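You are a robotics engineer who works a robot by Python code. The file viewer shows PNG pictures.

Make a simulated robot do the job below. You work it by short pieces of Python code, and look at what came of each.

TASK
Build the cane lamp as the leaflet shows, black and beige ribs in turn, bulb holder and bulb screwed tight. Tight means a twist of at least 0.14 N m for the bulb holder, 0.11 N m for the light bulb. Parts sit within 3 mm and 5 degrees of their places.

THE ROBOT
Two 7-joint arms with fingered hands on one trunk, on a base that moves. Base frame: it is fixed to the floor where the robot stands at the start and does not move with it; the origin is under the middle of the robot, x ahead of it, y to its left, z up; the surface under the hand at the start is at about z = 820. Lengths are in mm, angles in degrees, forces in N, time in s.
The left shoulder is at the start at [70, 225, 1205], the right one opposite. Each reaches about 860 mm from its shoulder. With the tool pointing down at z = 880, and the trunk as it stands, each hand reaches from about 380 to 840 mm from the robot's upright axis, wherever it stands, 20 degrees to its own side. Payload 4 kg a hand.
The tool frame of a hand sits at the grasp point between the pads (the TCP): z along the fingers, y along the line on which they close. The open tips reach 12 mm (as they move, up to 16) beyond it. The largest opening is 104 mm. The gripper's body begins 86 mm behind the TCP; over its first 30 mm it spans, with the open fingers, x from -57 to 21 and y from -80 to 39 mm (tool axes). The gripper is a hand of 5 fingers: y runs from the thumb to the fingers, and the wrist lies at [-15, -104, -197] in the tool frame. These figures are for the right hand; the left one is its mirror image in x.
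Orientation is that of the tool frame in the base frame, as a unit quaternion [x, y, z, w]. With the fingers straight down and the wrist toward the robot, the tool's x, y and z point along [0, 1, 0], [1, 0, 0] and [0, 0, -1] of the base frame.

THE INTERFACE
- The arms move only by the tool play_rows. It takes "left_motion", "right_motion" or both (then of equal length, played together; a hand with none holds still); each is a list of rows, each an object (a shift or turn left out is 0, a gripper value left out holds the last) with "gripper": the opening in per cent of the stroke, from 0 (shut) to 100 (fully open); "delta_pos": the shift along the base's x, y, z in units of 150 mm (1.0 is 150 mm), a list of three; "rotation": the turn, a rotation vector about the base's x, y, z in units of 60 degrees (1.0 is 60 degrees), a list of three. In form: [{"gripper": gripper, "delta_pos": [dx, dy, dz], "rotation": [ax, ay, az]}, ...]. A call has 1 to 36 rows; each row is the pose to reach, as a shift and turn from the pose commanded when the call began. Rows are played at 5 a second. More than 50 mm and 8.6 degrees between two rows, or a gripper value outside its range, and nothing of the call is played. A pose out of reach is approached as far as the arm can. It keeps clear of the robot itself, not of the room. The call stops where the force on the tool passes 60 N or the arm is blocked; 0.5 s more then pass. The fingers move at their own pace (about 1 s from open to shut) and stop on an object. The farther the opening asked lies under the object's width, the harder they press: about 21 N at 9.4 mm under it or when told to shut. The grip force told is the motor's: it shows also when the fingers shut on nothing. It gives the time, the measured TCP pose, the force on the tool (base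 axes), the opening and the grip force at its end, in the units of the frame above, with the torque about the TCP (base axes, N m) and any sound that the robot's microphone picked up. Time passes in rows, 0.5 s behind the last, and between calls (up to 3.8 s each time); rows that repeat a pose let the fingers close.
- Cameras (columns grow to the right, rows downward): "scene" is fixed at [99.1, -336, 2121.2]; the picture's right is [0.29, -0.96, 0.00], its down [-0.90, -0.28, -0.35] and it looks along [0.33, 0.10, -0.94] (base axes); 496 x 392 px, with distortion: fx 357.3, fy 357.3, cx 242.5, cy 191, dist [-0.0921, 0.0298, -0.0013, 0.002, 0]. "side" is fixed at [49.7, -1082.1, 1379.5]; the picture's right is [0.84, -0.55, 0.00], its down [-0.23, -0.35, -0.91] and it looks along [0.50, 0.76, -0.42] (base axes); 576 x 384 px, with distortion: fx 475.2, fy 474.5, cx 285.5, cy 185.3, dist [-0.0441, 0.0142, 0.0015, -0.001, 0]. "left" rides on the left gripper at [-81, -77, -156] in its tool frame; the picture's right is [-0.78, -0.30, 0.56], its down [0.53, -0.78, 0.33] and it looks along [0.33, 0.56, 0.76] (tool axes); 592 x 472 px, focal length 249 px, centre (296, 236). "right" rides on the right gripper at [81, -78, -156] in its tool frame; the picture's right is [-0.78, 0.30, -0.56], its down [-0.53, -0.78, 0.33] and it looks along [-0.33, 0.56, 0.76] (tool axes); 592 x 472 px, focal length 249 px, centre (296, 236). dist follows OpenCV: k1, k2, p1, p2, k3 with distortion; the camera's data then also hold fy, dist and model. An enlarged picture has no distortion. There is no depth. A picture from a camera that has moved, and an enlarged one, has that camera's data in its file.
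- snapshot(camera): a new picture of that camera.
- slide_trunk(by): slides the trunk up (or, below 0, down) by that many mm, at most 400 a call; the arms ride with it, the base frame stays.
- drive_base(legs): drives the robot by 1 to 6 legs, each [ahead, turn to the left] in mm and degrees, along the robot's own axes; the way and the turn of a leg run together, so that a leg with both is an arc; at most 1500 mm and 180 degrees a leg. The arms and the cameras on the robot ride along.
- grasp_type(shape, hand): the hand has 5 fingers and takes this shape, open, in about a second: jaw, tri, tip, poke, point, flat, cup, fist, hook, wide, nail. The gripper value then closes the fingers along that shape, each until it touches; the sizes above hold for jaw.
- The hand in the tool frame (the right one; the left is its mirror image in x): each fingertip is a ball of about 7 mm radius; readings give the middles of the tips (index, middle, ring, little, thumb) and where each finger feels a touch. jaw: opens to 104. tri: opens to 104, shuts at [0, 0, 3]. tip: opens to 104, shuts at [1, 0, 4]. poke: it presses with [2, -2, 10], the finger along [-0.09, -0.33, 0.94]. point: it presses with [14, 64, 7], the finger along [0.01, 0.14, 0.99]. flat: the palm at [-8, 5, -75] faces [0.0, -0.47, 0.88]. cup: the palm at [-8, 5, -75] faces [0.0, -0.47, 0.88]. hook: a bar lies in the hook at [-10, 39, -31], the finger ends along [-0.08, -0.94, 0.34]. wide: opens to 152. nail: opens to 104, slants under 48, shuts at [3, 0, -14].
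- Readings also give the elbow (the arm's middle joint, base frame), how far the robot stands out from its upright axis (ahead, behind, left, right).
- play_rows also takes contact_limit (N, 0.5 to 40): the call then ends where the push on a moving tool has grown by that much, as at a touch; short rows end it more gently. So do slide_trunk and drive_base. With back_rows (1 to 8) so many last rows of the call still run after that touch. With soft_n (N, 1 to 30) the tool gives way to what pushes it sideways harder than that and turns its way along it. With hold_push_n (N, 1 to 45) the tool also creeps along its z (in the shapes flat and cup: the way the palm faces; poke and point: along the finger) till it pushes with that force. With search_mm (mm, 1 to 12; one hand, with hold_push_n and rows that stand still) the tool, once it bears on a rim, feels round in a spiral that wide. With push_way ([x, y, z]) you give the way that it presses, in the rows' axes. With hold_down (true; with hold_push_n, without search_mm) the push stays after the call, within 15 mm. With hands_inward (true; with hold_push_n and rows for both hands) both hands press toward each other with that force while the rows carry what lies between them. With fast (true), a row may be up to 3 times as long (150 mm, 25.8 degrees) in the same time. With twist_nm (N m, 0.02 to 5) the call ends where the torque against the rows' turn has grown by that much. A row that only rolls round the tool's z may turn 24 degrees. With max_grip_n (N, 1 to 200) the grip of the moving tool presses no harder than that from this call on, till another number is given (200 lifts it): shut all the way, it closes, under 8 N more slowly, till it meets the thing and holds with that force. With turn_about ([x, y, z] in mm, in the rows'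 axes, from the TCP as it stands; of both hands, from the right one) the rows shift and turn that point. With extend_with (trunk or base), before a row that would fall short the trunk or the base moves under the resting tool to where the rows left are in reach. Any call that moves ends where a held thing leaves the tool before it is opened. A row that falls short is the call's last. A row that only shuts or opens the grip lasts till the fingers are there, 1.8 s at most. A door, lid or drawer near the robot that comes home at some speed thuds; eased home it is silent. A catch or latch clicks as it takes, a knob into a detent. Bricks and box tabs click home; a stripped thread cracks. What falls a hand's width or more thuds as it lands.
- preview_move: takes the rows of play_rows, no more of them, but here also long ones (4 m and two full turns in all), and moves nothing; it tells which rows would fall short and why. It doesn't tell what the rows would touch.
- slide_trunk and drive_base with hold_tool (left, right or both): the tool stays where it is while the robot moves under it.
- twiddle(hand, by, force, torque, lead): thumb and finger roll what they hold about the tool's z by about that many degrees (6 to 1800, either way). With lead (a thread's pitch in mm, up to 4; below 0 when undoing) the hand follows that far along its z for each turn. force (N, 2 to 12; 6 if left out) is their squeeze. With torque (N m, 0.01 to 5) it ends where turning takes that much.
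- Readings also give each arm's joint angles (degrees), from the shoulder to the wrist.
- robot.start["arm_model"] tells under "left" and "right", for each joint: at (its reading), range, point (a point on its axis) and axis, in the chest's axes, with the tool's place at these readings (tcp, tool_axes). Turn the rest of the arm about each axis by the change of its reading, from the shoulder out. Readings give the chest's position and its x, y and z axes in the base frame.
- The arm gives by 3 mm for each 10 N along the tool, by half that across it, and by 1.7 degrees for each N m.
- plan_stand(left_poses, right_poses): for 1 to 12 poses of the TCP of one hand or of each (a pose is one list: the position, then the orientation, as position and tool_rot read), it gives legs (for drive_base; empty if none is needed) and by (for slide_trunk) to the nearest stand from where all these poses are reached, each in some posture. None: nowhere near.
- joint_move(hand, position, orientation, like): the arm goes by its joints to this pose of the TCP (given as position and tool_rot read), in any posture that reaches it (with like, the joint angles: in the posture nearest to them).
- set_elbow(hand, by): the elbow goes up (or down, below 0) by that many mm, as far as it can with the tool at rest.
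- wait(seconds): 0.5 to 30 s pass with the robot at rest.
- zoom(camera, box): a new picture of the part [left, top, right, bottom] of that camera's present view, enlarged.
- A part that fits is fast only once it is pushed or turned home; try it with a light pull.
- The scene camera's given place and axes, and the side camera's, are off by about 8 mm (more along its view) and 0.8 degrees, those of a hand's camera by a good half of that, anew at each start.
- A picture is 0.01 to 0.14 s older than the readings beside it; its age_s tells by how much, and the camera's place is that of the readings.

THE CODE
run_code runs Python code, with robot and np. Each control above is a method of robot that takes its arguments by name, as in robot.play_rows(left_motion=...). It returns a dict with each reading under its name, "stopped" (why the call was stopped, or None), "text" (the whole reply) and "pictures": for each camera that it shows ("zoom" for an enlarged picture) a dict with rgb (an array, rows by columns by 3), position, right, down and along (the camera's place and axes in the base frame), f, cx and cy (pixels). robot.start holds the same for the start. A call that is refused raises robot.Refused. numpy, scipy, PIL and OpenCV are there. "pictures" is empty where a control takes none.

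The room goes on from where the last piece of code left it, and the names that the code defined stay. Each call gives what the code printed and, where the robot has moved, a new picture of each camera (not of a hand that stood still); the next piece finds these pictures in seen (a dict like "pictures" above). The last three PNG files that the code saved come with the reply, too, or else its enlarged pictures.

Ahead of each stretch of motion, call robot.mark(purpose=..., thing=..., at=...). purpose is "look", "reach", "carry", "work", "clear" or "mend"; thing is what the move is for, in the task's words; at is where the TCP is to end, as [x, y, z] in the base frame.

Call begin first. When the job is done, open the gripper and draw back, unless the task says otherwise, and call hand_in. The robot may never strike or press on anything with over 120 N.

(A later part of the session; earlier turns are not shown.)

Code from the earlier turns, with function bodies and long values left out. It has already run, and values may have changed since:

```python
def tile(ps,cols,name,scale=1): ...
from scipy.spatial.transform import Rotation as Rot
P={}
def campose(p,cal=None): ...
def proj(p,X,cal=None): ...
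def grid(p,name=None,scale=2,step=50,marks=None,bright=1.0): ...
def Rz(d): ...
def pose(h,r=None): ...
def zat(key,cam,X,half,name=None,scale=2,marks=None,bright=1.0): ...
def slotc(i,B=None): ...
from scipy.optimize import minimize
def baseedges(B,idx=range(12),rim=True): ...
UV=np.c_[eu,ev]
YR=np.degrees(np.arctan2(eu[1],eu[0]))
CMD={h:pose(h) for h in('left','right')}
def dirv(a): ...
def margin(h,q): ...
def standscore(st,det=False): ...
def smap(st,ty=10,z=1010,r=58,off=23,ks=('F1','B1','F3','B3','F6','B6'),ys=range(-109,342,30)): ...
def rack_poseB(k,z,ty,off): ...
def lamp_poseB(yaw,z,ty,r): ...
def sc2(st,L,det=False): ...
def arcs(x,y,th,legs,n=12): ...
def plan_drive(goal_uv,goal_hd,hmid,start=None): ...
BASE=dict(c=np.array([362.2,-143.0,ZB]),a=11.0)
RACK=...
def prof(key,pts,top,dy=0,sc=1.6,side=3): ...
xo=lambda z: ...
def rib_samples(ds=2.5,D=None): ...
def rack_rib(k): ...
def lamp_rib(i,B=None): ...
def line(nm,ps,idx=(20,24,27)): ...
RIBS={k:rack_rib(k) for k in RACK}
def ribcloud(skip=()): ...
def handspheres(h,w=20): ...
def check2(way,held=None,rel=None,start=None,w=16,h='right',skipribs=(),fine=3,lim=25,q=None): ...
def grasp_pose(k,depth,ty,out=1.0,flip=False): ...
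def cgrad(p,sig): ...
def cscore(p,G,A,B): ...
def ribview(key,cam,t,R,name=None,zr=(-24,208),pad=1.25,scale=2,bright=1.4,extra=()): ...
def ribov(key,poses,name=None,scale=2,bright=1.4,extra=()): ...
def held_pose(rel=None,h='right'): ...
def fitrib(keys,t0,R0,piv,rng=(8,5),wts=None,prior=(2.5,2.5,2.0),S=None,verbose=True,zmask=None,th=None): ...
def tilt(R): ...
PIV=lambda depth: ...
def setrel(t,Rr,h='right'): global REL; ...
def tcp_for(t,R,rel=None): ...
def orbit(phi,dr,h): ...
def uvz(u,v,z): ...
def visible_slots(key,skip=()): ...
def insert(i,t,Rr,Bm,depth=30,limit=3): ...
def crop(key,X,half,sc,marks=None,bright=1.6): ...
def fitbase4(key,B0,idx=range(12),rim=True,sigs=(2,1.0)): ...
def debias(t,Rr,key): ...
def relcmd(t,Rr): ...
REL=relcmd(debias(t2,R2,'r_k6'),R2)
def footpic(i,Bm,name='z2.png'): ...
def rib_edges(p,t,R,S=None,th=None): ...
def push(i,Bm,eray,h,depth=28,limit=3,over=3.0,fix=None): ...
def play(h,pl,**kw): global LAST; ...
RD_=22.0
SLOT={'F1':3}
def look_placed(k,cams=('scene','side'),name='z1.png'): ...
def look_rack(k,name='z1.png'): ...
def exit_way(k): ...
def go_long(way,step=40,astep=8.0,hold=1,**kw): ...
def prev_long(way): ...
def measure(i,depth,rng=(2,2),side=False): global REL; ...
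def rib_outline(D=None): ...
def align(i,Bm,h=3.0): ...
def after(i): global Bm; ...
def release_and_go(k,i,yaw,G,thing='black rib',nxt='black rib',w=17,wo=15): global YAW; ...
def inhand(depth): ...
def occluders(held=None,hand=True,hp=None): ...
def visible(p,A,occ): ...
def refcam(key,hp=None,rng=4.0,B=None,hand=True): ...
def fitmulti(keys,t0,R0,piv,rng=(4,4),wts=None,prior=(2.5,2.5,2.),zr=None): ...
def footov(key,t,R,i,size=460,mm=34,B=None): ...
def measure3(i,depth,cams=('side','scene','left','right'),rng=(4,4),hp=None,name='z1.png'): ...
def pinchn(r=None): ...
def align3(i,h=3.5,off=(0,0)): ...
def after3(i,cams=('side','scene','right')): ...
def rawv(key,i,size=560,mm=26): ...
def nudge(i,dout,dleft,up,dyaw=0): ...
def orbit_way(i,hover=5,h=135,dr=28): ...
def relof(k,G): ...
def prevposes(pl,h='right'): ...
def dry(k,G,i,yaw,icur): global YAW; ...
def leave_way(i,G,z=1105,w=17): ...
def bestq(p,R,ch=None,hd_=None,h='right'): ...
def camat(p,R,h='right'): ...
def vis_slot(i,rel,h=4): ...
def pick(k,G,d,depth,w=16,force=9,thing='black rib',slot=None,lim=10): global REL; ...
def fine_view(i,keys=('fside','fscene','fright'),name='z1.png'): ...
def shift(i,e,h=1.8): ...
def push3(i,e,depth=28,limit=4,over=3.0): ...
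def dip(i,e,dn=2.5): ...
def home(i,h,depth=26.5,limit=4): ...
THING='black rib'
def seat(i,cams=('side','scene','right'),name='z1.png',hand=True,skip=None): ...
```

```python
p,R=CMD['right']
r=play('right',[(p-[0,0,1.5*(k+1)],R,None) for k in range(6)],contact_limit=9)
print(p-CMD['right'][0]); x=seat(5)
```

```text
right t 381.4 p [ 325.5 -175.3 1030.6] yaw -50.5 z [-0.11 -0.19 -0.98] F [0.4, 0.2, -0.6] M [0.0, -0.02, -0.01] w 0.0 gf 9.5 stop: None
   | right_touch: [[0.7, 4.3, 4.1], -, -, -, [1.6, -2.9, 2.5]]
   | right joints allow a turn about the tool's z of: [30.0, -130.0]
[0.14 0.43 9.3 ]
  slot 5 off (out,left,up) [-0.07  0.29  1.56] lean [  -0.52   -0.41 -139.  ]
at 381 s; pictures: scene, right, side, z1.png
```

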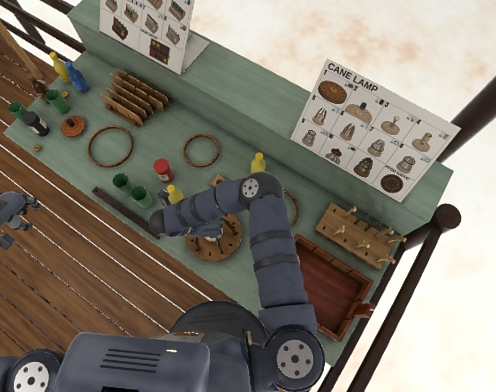

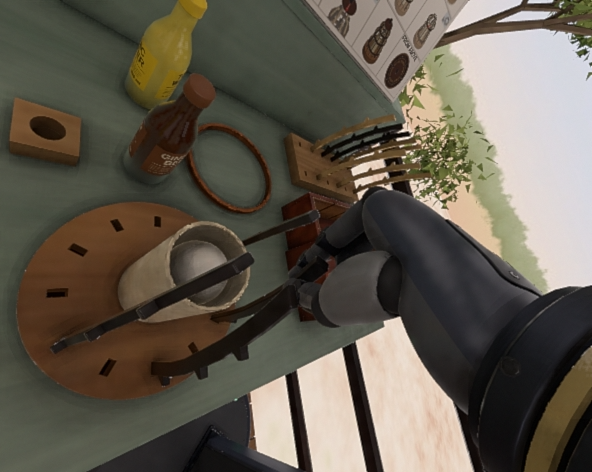

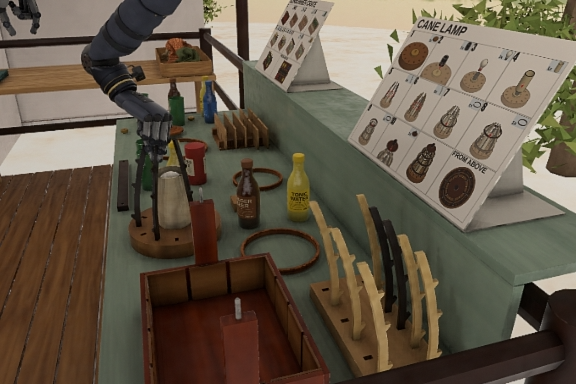

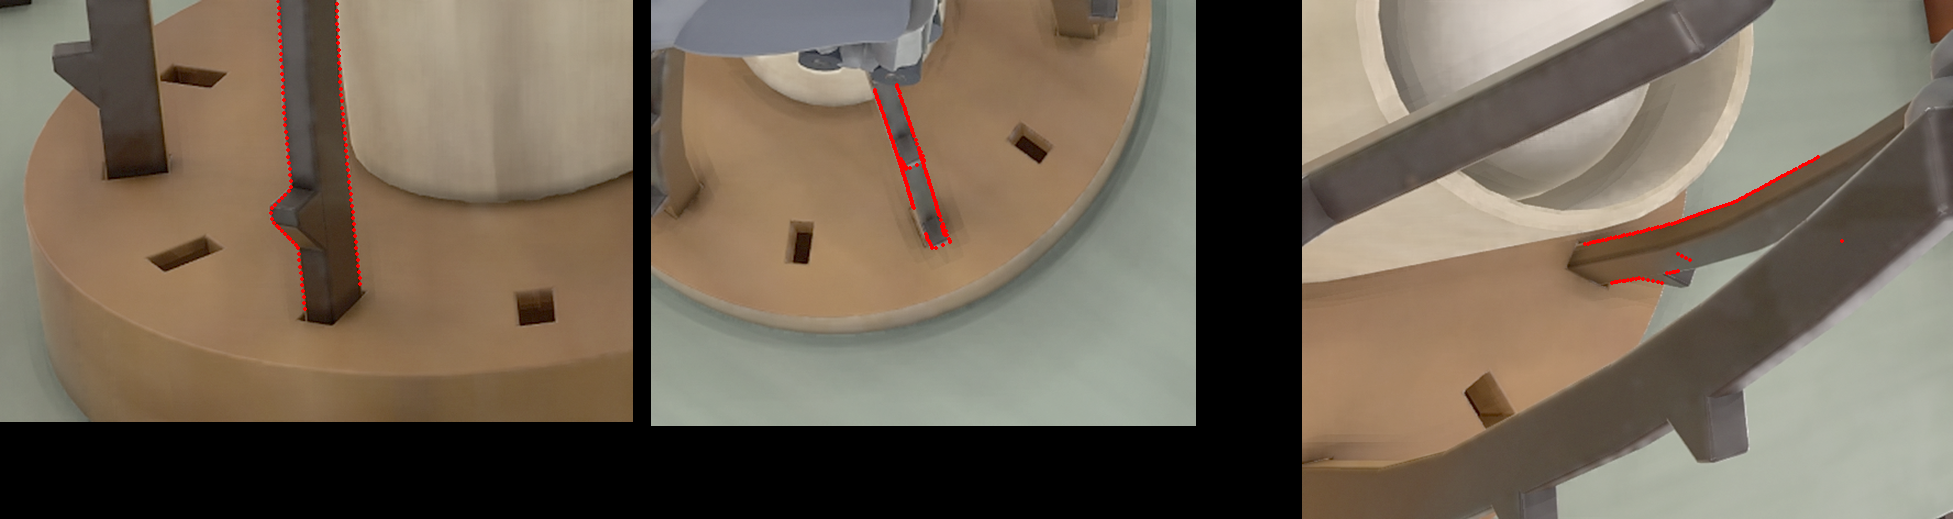

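```python
ims=[]
for i in(6,8,10,0):
    zat('sd','right',slotc(i)+[0,0,-5],40); x,s,n=refcam('sd',lamp_rib(5),rng=3); p=P['sd']; ts,Rs=lamp_rib(i)
    u=proj(p,ts+[0,0,-4]); pxmm=p['f']/np.linalg.norm(campose(p)[1]-ts); size=480; s=size/(26*pxmm); import cv2
    q=dict(p); M=np.array([[s,0,size/2-s*u[0]],[0,s,size/2-s*u[1]]]); q['rgb']=cv2.warpAffine(np.ascontiguousarray(p['rgb']),M+np.array([[0,0,(s-1)/2],[0,0,(s-1)/2]]),(size,size),flags=cv2.INTER_CUBIC); q['f']=p['f']*s; q['fy']=q['f']; q['cx']=s*p['cx']+M[0,2]; q['cy']=s*p['cy']+M[1,2]
    se=baseedges(BASE,[i],False)[0]
    ims.append(grid(q,None,1,bright=2.3,marks=[(proj(q,se),(0,255,0)),(proj(q,se-[0,0,22]),(255,0,0)),(proj(q,se-[0,0,18]),(0,128,255))]))
for i in(4,6,0,1):
    zat('sd','scene',slotc(i)+[0,0,-5],20); x,s,n=refcam('sd',lamp_rib(5),rng=1.5); p=P['sd']; ts,Rs=lamp_rib(i)
    u=proj(p,ts+[0,0,-4]); pxmm=p['f']/np.linalg.norm(campose(p)[1]-ts); size=480; s=size/(26*pxmm)
    q=dict(p); M=np.array([[s,0,size/2-s*u[0]],[0,s,size/2-s*u[1]]]); q['rgb']=cv2.warpAffine(np.ascontiguousarray(p['rgb']),M+np.array([[0,0,(s-1)/2],[0,0,(s-1)/2]]),(size,size),flags=cv2.INTER_CUBIC); q['f']=p['f']*s; q['fy']=q['f']; q['cx']=s*p['cx']+M[0,2]; q['cy']=s*p['cy']+M[1,2]
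    se=baseedges(BASE,[i],False)[0]
    ims.append(grid(q,None,1,bright=2.3,marks=[(proj(q,se),(0,255,0)),(proj(q,se-[0,0,22]),(255,0,0)),(proj(q,se-[0,0,18]),(0,128,255))]))
tile(ims,4,'z1.png')
```

```text
at 381 s; pictures: z1.png
```

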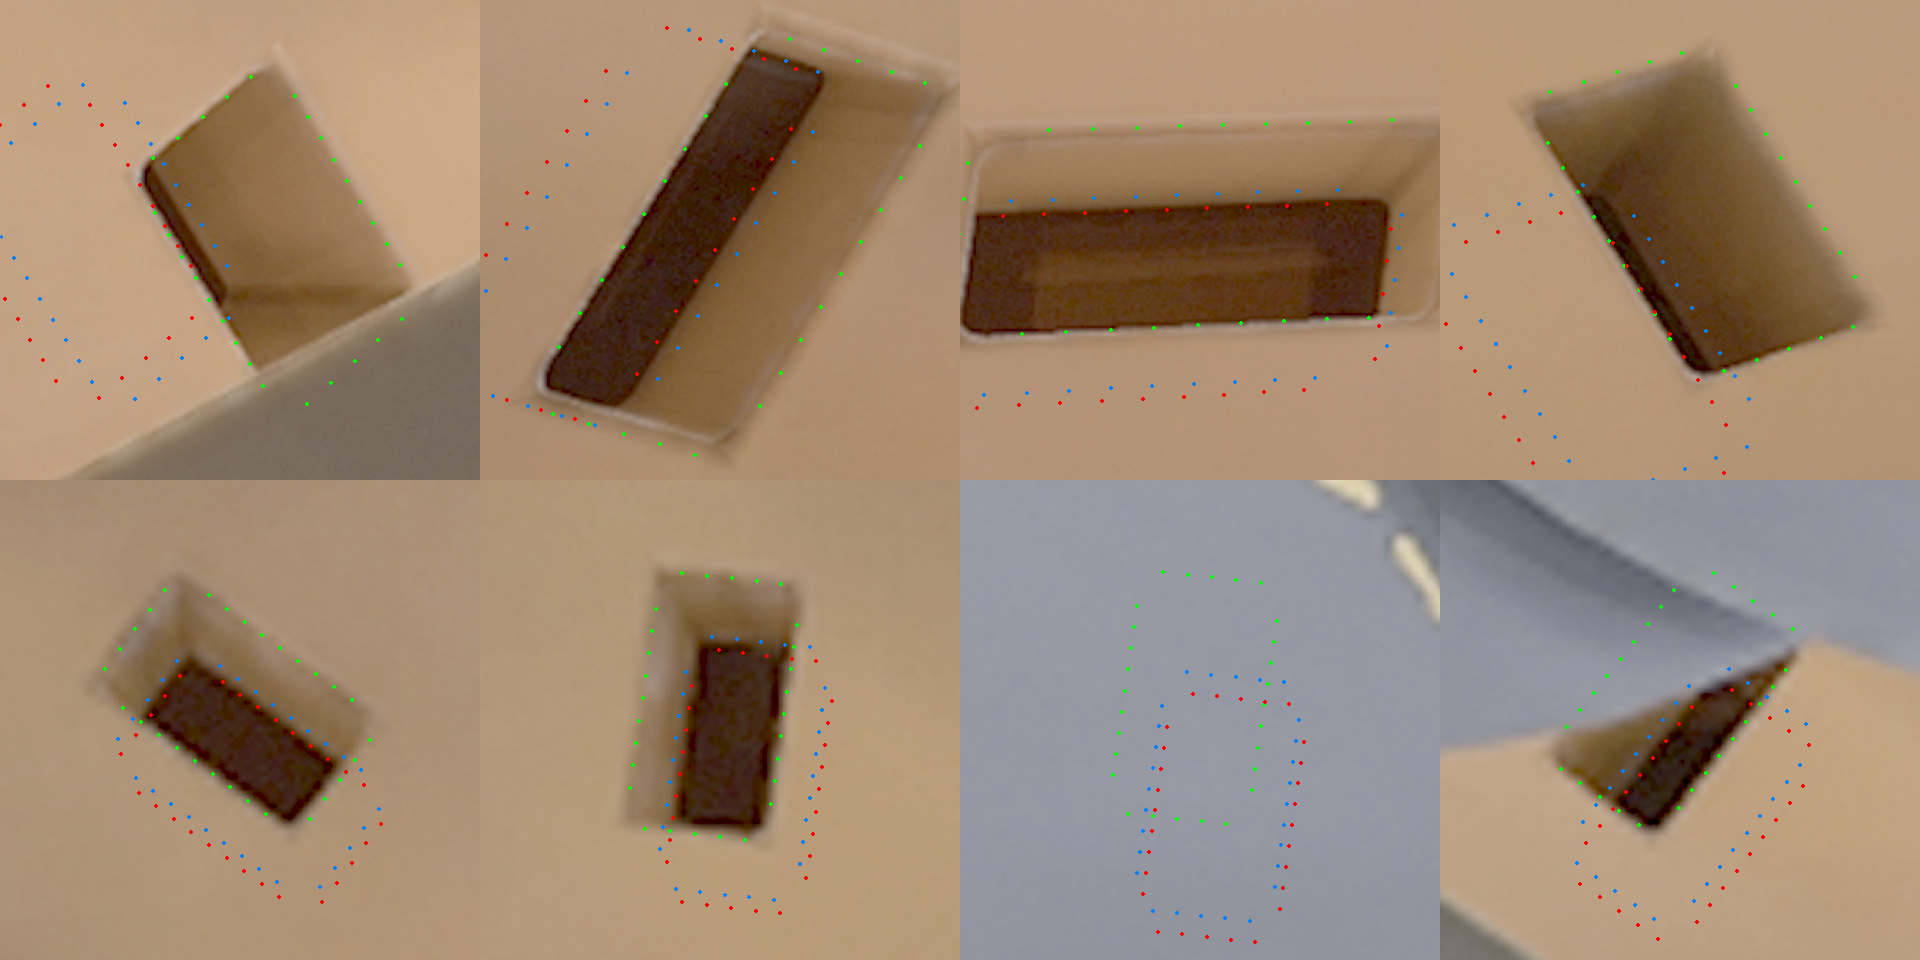

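```python
ZOFF=1.5
def exit_way(k):
    u,v=RIBS[k][0]@UV; R=Rz(YR); row=k[0]; n=int(k[1]); inrack=[j for j in RACK if j not in SLOT and j!=k]
    left_free=not any(j[0]==row and int(j[1])<n for j in inrack)
    if left_free and row=='F': return [(uvz(u,v-8,905),R),(uvz(u-8,min(v-60,325),945),R)]
    if left_free: return [(uvz(u,v-8,905),R)]+([(uvz(u,v-50,935),R)] if v>400 else [])+[(uvz(u-8,min(v-60,325),945),R),(uvz(u-80,262,955),Rz(YR-4))]
    if row=='F': return [(uvz(u-8,v,925),R),(uvz(u-72,v-2,950),R),(uvz(u-78,v-50,952),R),(uvz(u-78,min(v-100,300),952),R)]
    vl=452.9; L=[(uvz(u-10,v,915),R)] if n==3 else [(uvz(u-3,v-10,912),R),(uvz(u-25,vl+4,940),R)]
    return L+[(uvz(632,vl,948),R),(uvz(562,vl-3,955),R),(uvz(550,vl-50,957),R),(uvz(548,300,962),R)]
RIBS['B1']=lamp_rib(5); SLOT['B1']=5
G=grasp_pose('B3',25,0,out=1.0); r=dry('B3',G,11,-49,5)
```

```text
ik 0 [ 45.  84. -74.  67. 141. -56. -92.] [((4.9, 'itip', '1/61'), 'hand-ribs')]
  ik 0 [ 59.  28. -71.  78.  96. -71. -67.] [((13.7, 'imid', '85/85'), 'hand-ribs'), ((16.4, '', '85/85'), 'rib-ltube'), ((18.5, '', '17/85'), 'rib-ribs')]
  preview: every row is in reach
at 381 s; pictures: scene, side
```

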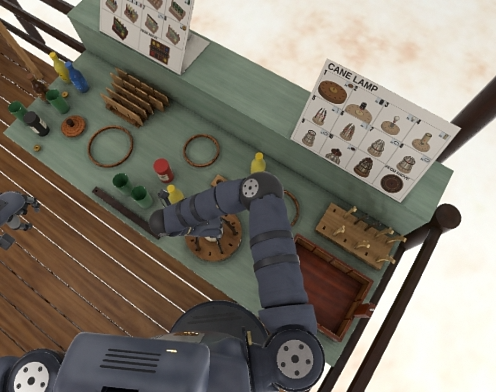

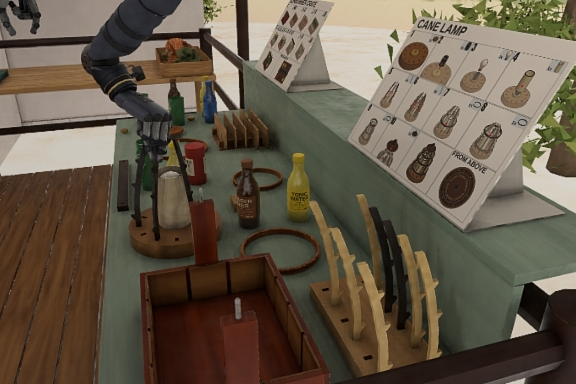

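```python
r=release_and_go('B1',5,-49,G,w=16)
look_placed('B1',name='z2.png'); d=look_rack('B3')
```

```text
ik 0 [ 53.  88. -79.  74. 139. -54. -86.] [((4.5, 'itip', '1/58'), 'hand-ribs')]
  preview: every row is in reach
right t 382.9 p [ 325.2 -175.1 1030.5] yaw -50.5 z [-0.11 -0.19 -0.98] F [-0.1, -0.2, -0.1] M [0.03, -0.02, 0.03] w 14.9 gf 0.1 stop: None
   | right_mean force: [-0.02, 0.08, 0.14]
   | right joints allow a turn about the tool's z of: [30.0, -130.0]
right t 387.2 p [ 520.3 -624.7 1075.8] yaw 73.3 z [ 0.  0. -1.] F [-0.4, 0.5, -1.1] M [-0.01, 0.0, 0.0] w 15.9 gf 0.0 stop: None
   | right joints allow a turn about the tool's z of: [40.0, -100.0]
[93.9, 86.3, -123.9, 70.1, 144.5, -55.3, -92.1]
B1 foot off [0.4 0.1 0.8] lean [  -0.28    0.08 -138.9 ] 0.49
  B3 pinch place off (out,left,up) [-1.9 -0.7  0.2] 0.31
at 387 s; pictures: scene, right, side, z2.png, z1.png
```

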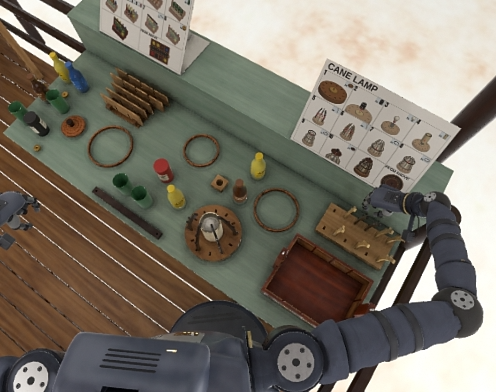

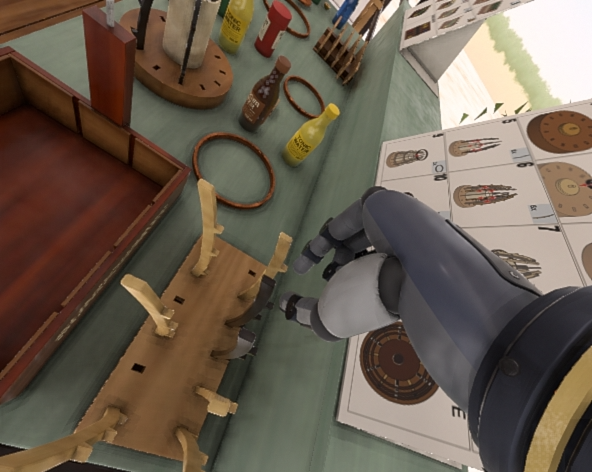

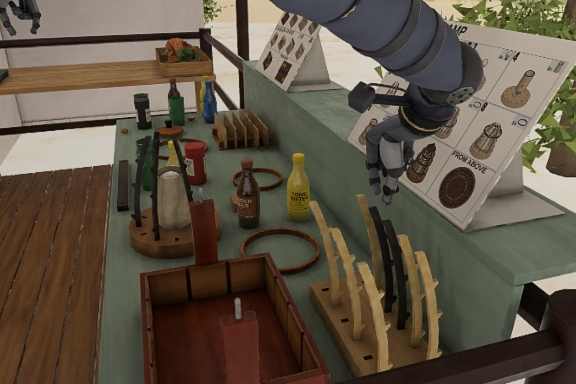

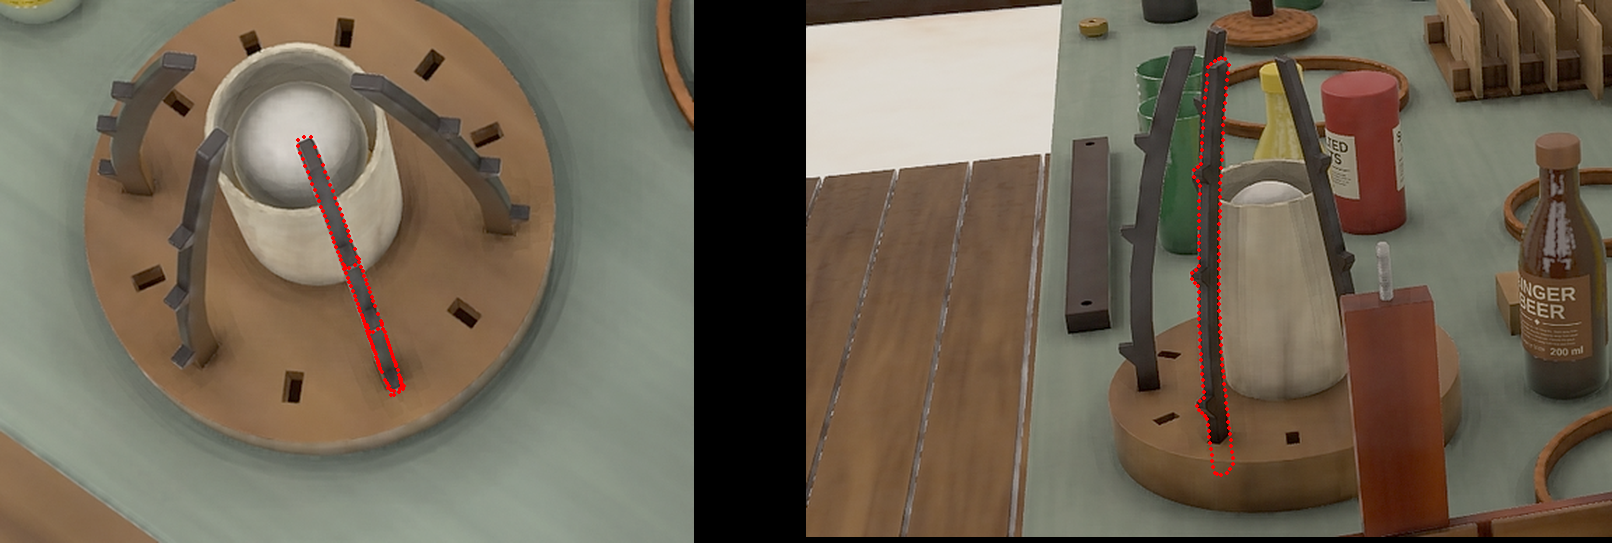

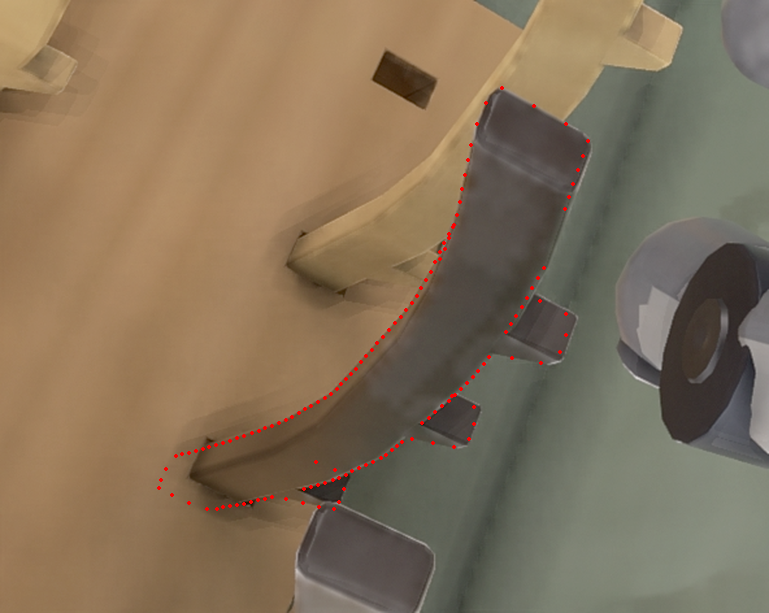

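```python
r=pick('B3',G,d,25,force=6,slot=11)
way=[tcp_for(*w) for w in exit_way('B3')+orbit_way(11,5)]
q=check2(way,'B3',REL); print(prev_long(way))
```

```text
right t 389.7 p [ 514.3 -624.5 1034.2] yaw 73.7 z [ 0.  0. -1.] F [-0.4, -0.3, 0.3] M [-0.02, -0.01, 0.0] w 0.0 gf 6.2 stop: None
   | right_mean force: [-0.03, 0.03, 0.33]
   | right_touch: [[0.3, 1.7, 4.9], -, -, -, [0.2, -5.4, 2.3]]
   | right joints allow a turn about the tool's z of: [30.0, -100.0]
  tips [2.  5.9 4.9] [  0.1 -10.9   3.1] normal [0.11 0.99 0.11]
right t 391.6 p [ 514.6 -624.7 1063.5] yaw 73.7 z [ 0.  0. -1.] F [0.2, 0.3, -0.3] M [-0.02, 0.01, 0.03] w 0.0 gf 6.2 stop: None
   | right_touch: [[1.7, 1.6, 5.3], -, -, -, [0.7, -4.1, 3.8]]
   | right joints allow a turn about the tool's z of: [40.0, -100.0]
  tips [1.  6.4 4.6] [-0.6 -9.8  3. ] normal [0.1  0.99 0.1 ]
  fit [-0.38  1.64  1.25  1.23 -1.77  0.61] [np.float64(0.326), np.float64(0.326), np.float64(0.326)]
  in hand: lean [ -1.6   -0.3  -15.12] 0.33
  foot in the tool frame [-31.18  -2.58 187.76]
  ik 0 [ 62.  30. -70.  84.  97. -71. -62.] [((18.5, 'idip', '83/83'), 'hand-ribs'), ((18.6, '', '17/83'), 'rib-ribs'), ((22.7, '', '83/83'), 'rib-ltube')]
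  preview: every row is in reach
True
at 392 s; pictures: scene, right, side, z1.png
```

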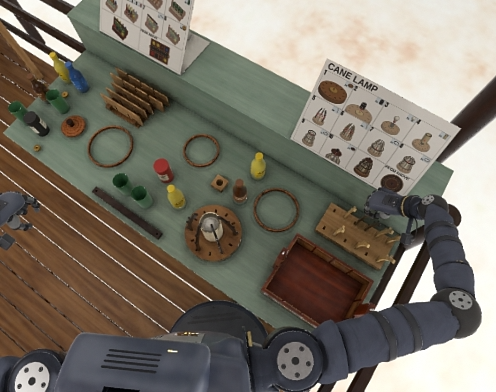

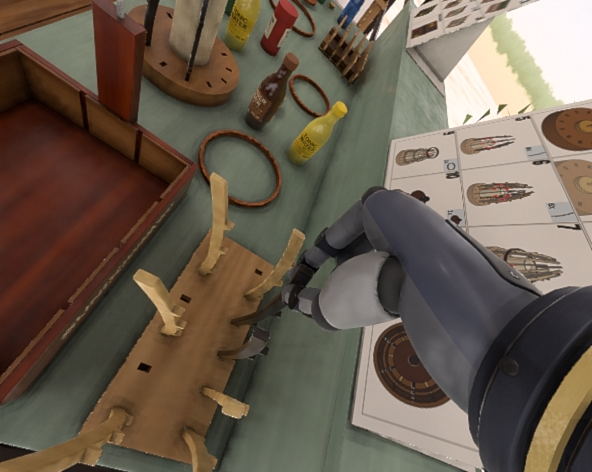

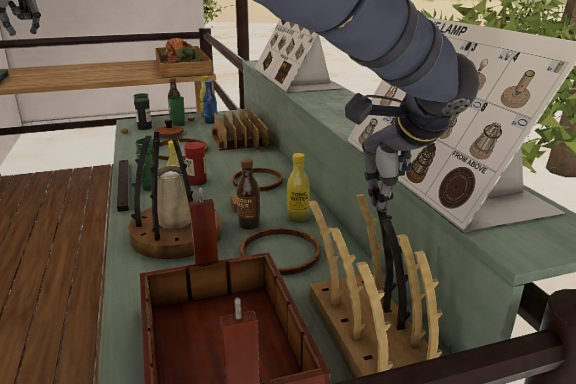

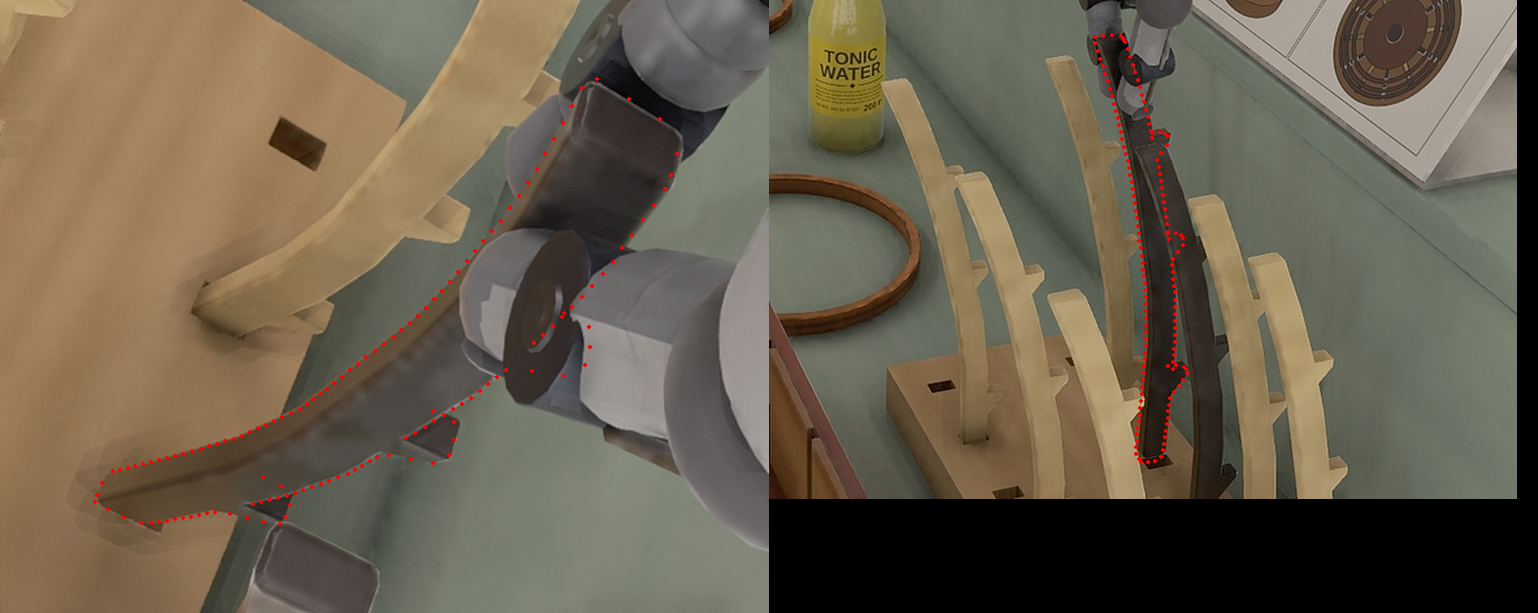

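```python
r=go_long(way); print(r['right_joint angles']); pinchn()
e,rp=measure3(11,25,cams=('scene','left','right'),rng=(6,4))
```

```text
right t 397.8 p [ 395.5 -113.6 1067.7] yaw 129.9 z [ 0.02  0.03 -1.  ] F [-0.4, 0.8, -0.1] M [0.01, -0.02, -0.01] w 0.0 gf 6.4 stop: None
   | right_touch: [[2.0, 2.3, 4.8], -, -, -, [0.6, -4.8, 3.9]]
   | right joints allow a turn about the tool's z of: [210.0, -120.0]
[73.0, 31.5, -91.7, 82.5, 111.3, -57.4, -68.0]
  tips [1.  6.4 4.6] [-0.6 -9.8  3. ] normal [0.1  0.99 0.1 ]
   scene shift [-0.12  0.11] 0.53 107
   left shift [-5.27  0.66] 0.46 87
   right shift [-0.04 -2.74] 0.47 78
  fit [-3.39  0.79  0.21  1.03  1.56 -1.4 ] [0.336, 0.336, 0.335]
  foot (out,left,up) [ -1.64 -11.77   4.46] lean [-0.84 -3.35 41.27] az wanted 41.0
at 398 s; pictures: scene, right, side, z1.png
```

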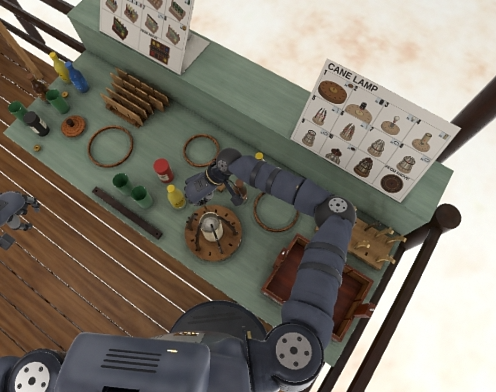

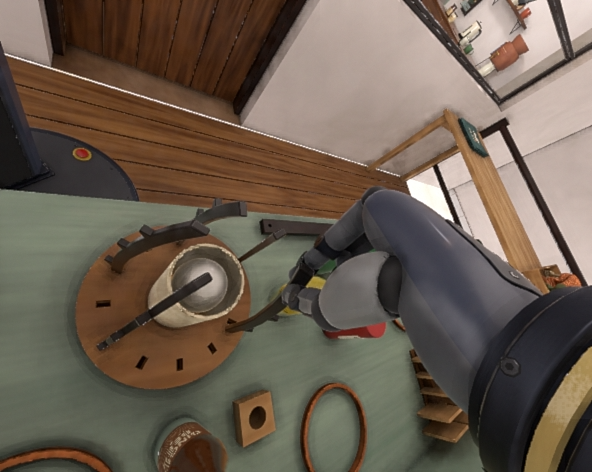

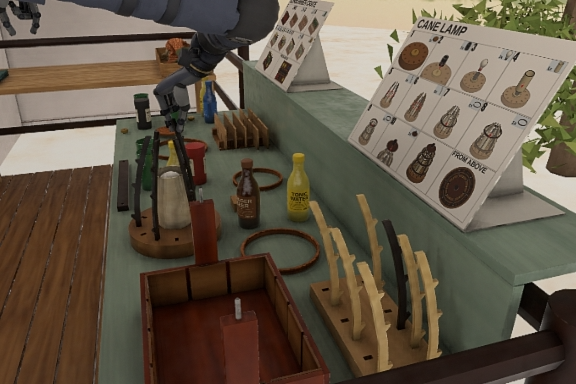

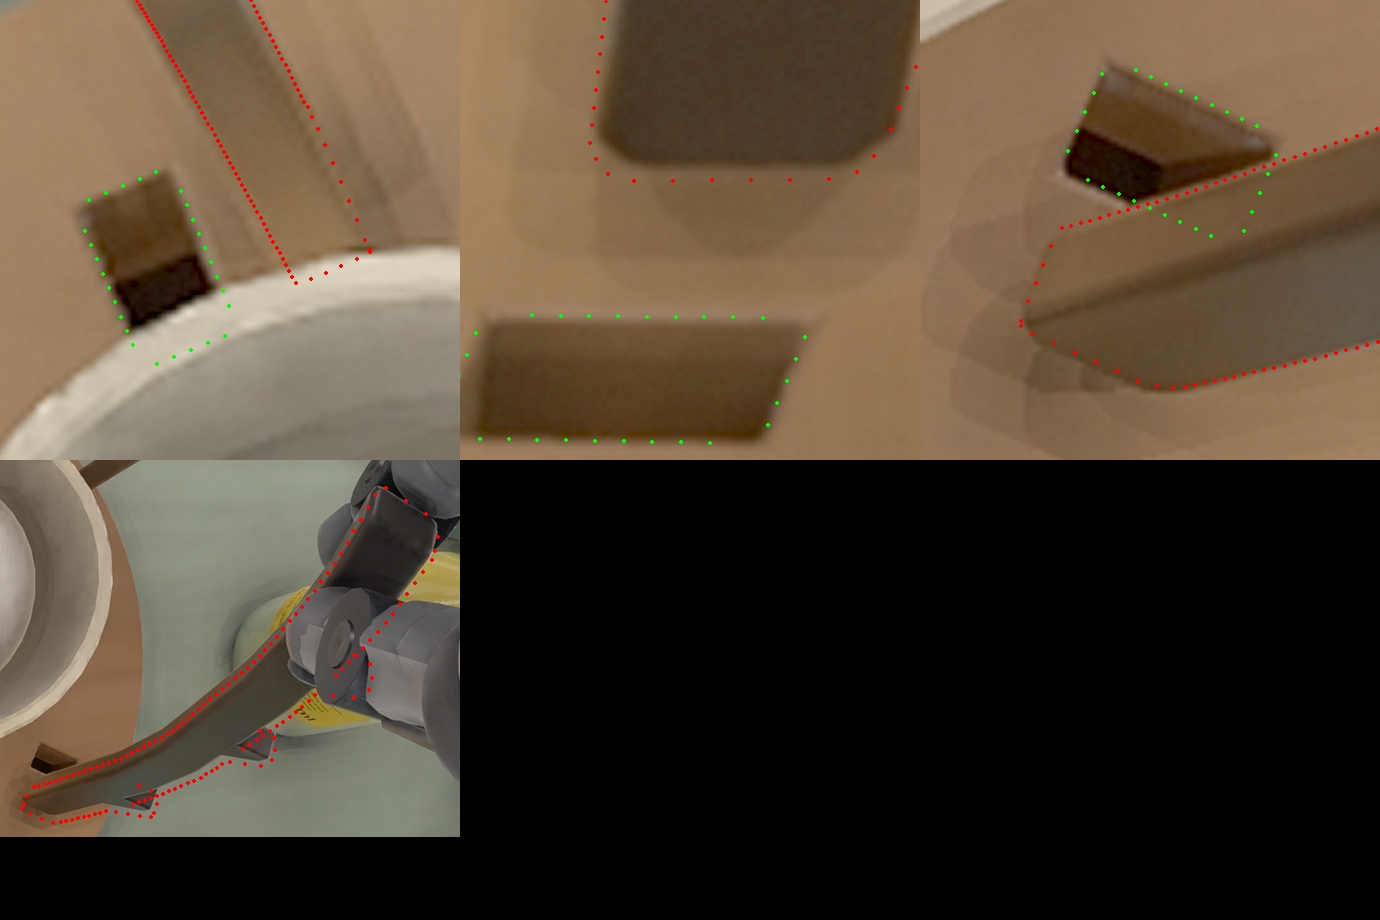

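```python
SF=rib_samples(.6); _m=SF[0][:,2]<-4; SF=tuple(a[_m] for a in SF)
def foot_edges(p,t,R):
    A,B=rib_edges(p,t,R,SF,th=2.75); a=(A-t)@R; b=(B-t)@R
    for x in(a,b): x[:,2]+=.7*np.clip((-x[:,2]-15)/5,0,1); x[:,0]=(x[:,0]-a[a[:,2]<-19,0].mean()*0)*.985
    return a@R.T+t,b@R.T+t
def finefoot(i,rp,keys,name='z1.png',wts=None):
    t,R=rp; ts,Rs=lamp_rib(i); occ=occluders(); D=[]; wts=wts or [{'fscene':.5}.get(k,1) for k in keys]
    for k in keys:
        p=P[k]; pxmm=p['f']/np.linalg.norm(campose(p)[1]-ts); G=cgrad(p,max(1.,.16*pxmm)); A,B=baseedges(BASE,[i],False); A=np.r_[A,A+(B-A)*1.5]; B=np.r_[B,B+(B-A[:len(B)])*1.5]
        c=campose(p)[1]; Y=(np.array([[x,y,z] for x in np.linspace(-4.5,4.5,5) for y in(-1.5,1.5) for z in np.arange(-20.5,20,1.5)]))@R.T+t
        m=visible(p,A,occ)&visible(p,A,(Y,np.full(len(Y),2.0))); A,B=A[m],B[m]; q=dict(p); cx,cy=p['cx'],p['cy']
        if len(A)>10:
            def f(x): q['cx']=cx+x[0]*pxmm; q['cy']=cy+x[1]*pxmm; return -cscore(q,G,A,B).mean()*(1-.1*(x[0]**2+x[1]**2))
            gr=np.arange(-.9,.91,.1); x=min((f((a,b)),a,b) for a in gr for b in gr)[1:]; f(x); P[k]=q
        else: x=(0,0)
        A,B=foot_edges(q,t,R); m=visible(q,A,occ)&(A[:,2]>ts[2]-.3); D.append((q,G,A[m],B[m])); print('    ',k,'slot shift',np.round(x,1),m.sum(),end='')
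    def f(x): d=Rs@x; return -sum(w*cscore(q,G,A+d,B+d).mean() for w,(q,G,A,B) in zip(wts,D) if len(A)>6)*(1-.01*x@x)
    gr=np.arange(-1.2,1.21,.3); x=np.array(min((f(np.array([a,b,c])),a,b,c) for a in gr for b in gr for c in np.arange(-1.5,1.6,.5))[1:])
    x=minimize(f,x,method='Nelder-Mead',options=dict(initial_simplex=x+np.r_[np.zeros((1,3)),np.eye(3)*.2],xatol=.01,fatol=1e-6)).x
    t=t+Rs@x; e=(t-21.3*R[:,2]-ts)@Rs; print('\n  fine',x.round(2),'foot (out,left,up)',e.round(2))
    ims=[];raw=[]
    for k in keys:
        p=P[k]; u=proj(p,(ts+t-RD_*R[:,2])/2+[0,0,2]); X=proj(p,ts+np.array([[1,0,0],[0,1,0],[0,0,1],[0,0,0]])); pxmm=np.linalg.svd(X[:3]-X[3])[1][0]; size=500; s=size/(28*pxmm)
        q=dict(p); M=np.array([[s,0,size/2-s*u[0]],[0,s,size/2-s*u[1]]]); q['rgb']=cv2.warpAffine(np.ascontiguousarray(p['rgb']),M+np.array([[0,0,(s-1)/2],[0,0,(s-1)/2]]),(size,size),flags=cv2.INTER_CUBIC); q['f']=p['f']*s; q['fy']=q['f']; q['cx']=s*p['cx']+M[0,2]; q['cy']=s*p['cy']+M[1,2]
        ims.append(grid(q,None,1,bright=1.8,marks=[(proj(q,baseedges(BASE,[i],False)[0]),(0,255,0)),proj(q,foot_edges(q,t,R)[0][::2])]))
    tile(ims,len(keys),name); return e
def meas(i,depth,cams,rng=(2,2)):
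    global rp
    e,rp=measure3(i,depth,cams=cams,rng=rng,name='z2.png'); return finefoot(i,rp,['f'+c for c in cams])
r=align3(11,2.5); pinchn()
e=meas(11,25,('scene','left','right'))
```

```text
right t 398.7 p [ 392.9 -113.7 1063.9] yaw 129.4 z [-0.01  0.08 -1.  ] F [0.2, 0.2, 0.6] M [-0.02, -0.01, 0.02] w 0.0 gf 5.9 stop: None
   | right_touch: [[0.4, 2.2, 4.8], -, -, -, [0.6, -4.4, 4.0]]
   | right joints allow a turn about the tool's z of: [30.0, -120.0]
  tips [1.  6.4 4.6] [-0.6 -9.8  3. ] normal [0.1  0.99 0.1 ]
   scene shift [-0.19  0.15] 0.53 99
   left shift [-5.35  0.7 ] 0.45 83
   right shift [ 0.32 -2.42] 0.48 79
  fit [-0.39  0.19  0.65 -0.06 -1.81  0.48] [0.351, 0.331, 0.33]
  foot (out,left,up) [-1.28 -1.43  1.22] lean [-0.17 -0.51 41.41] az wanted 41.0
     fscene slot shift [ 0.2 -0.3] 72     fleft slot shift [-0. -0.] 80     fright slot shift [-0.2 -0.1] 80
  fine [ 0.14 -0.09 -0.22] foot (out,left,up) [-1.14 -1.51  1.7 ]
at 399 s; pictures: scene, right, side, z2.png, z1.png
```

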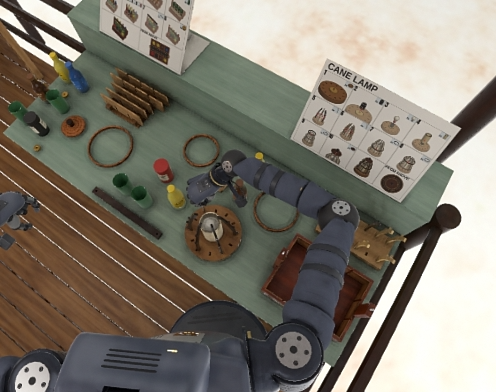

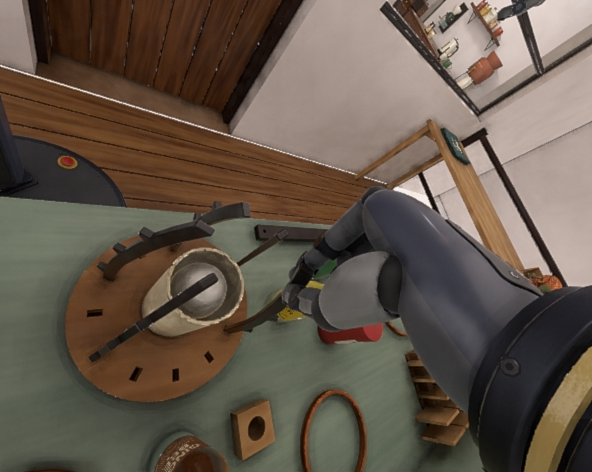

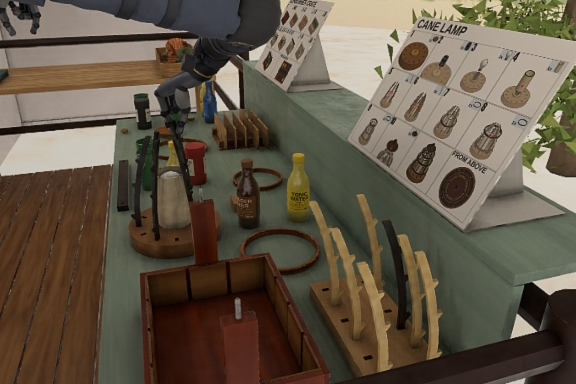

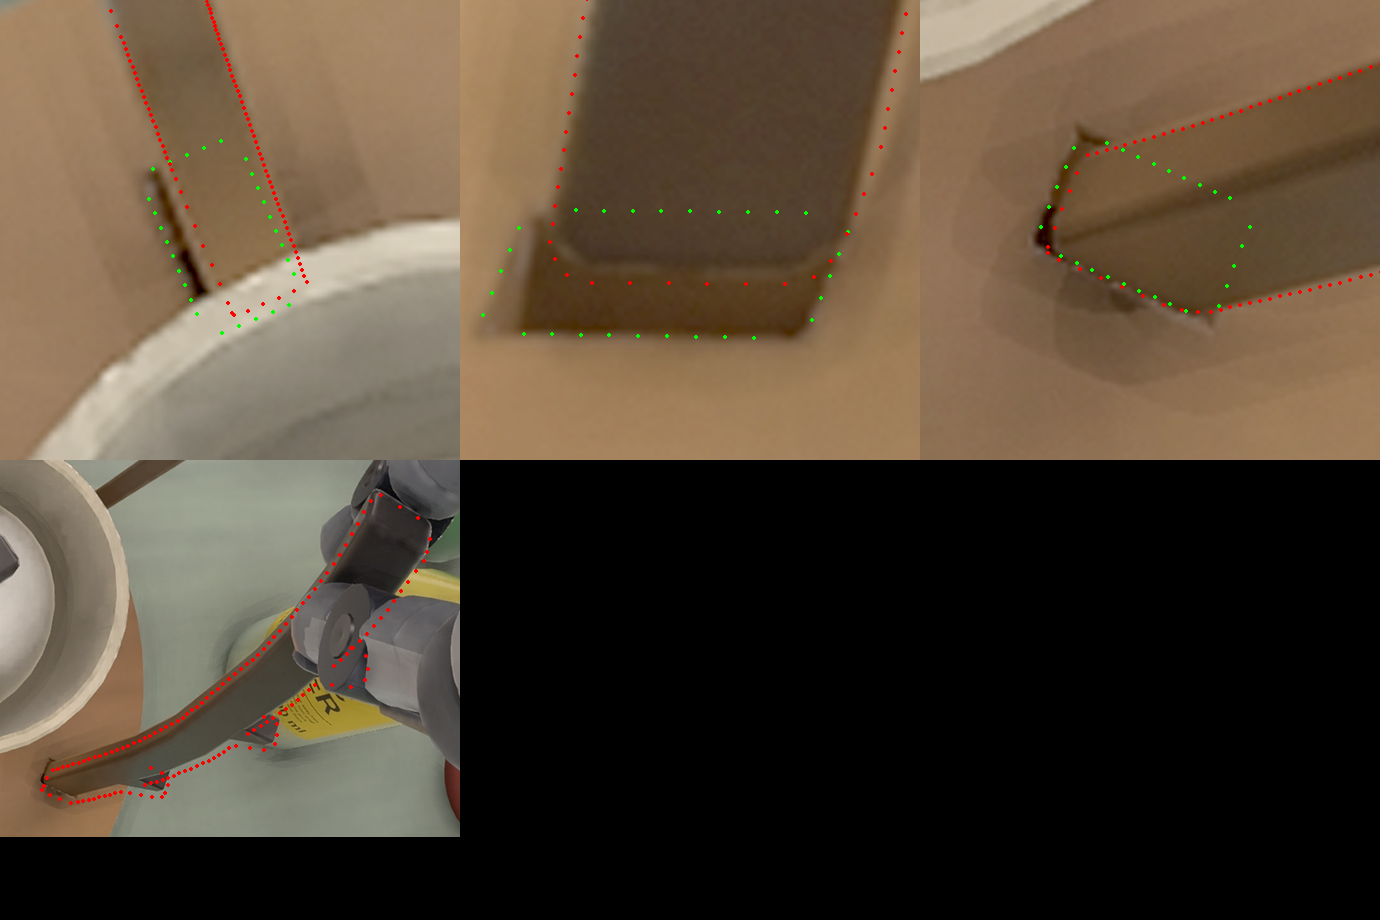

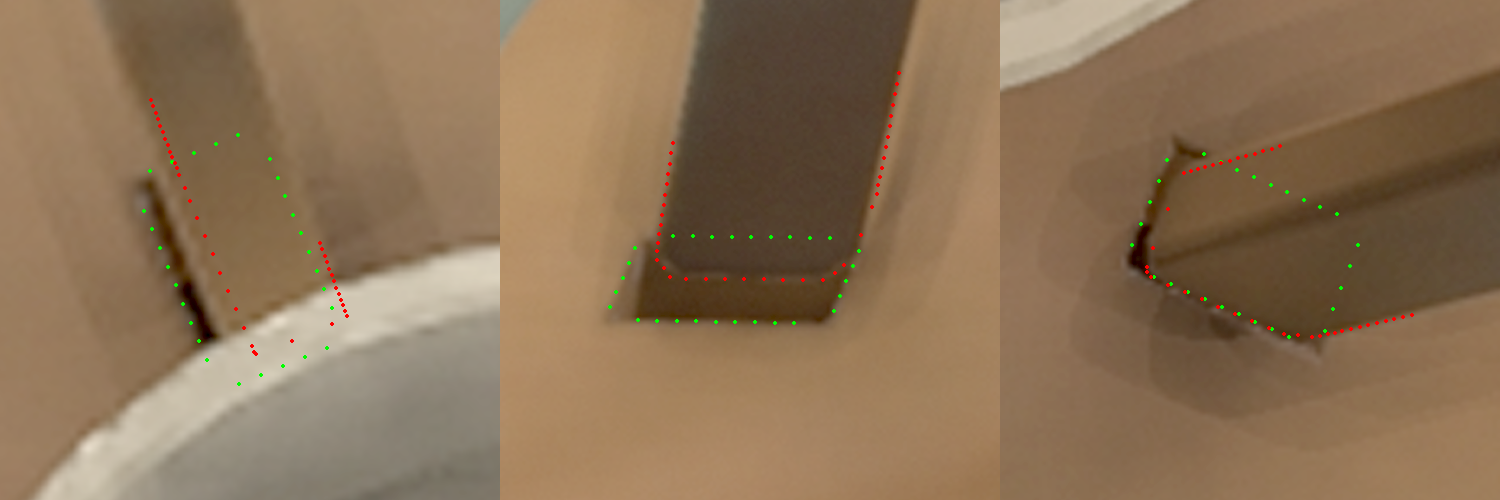

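```python
r=shift(11,(-1.0,-1.2,1.7),h=1.1)
e=meas(11,25,('scene','left','right'),rng=(1,1))
```

```text
right t 399.4 p [ 394.2 -112.  1062.9] yaw 129.5 z [-0.01  0.08 -1.  ] F [-0.6, 0.0, -0.5] M [0.0, 0.03, -0.02] w 0.0 gf 5.5 stop: None
   | right_touch: [[0.8, 1.8, 5.7], -, -, -, [-0.3, -5.6, 4.4]]
   | right joints allow a turn about the tool's z of: [30.0, -120.0]
   scene shift [-0.3   0.21] 0.51 108
   left shift [-5.33  0.82] 0.45 93
   right shift [ 1.67 -0.83] 0.49 66
  fit [ 0.17 -0.02  0.39 -0.28  0.32  0.61] [0.382, 0.381, 0.381]
  foot (out,left,up) [ 0.45 -0.16  0.81] lean [-0.19 -0.45 41.9 ] az wanted 41.0
     fscene slot shift [ 0.6 -0.5] 80     fleft slot shift [-0.1  0.1] 80     fright slot shift [-0.2 -0. ] 80
  fine [ 0.09 -0.06 -0.61] foot (out,left,up) [ 0.54 -0.22  0.9 ]
at 399 s; pictures: scene, side, z2.png, z1.png
```

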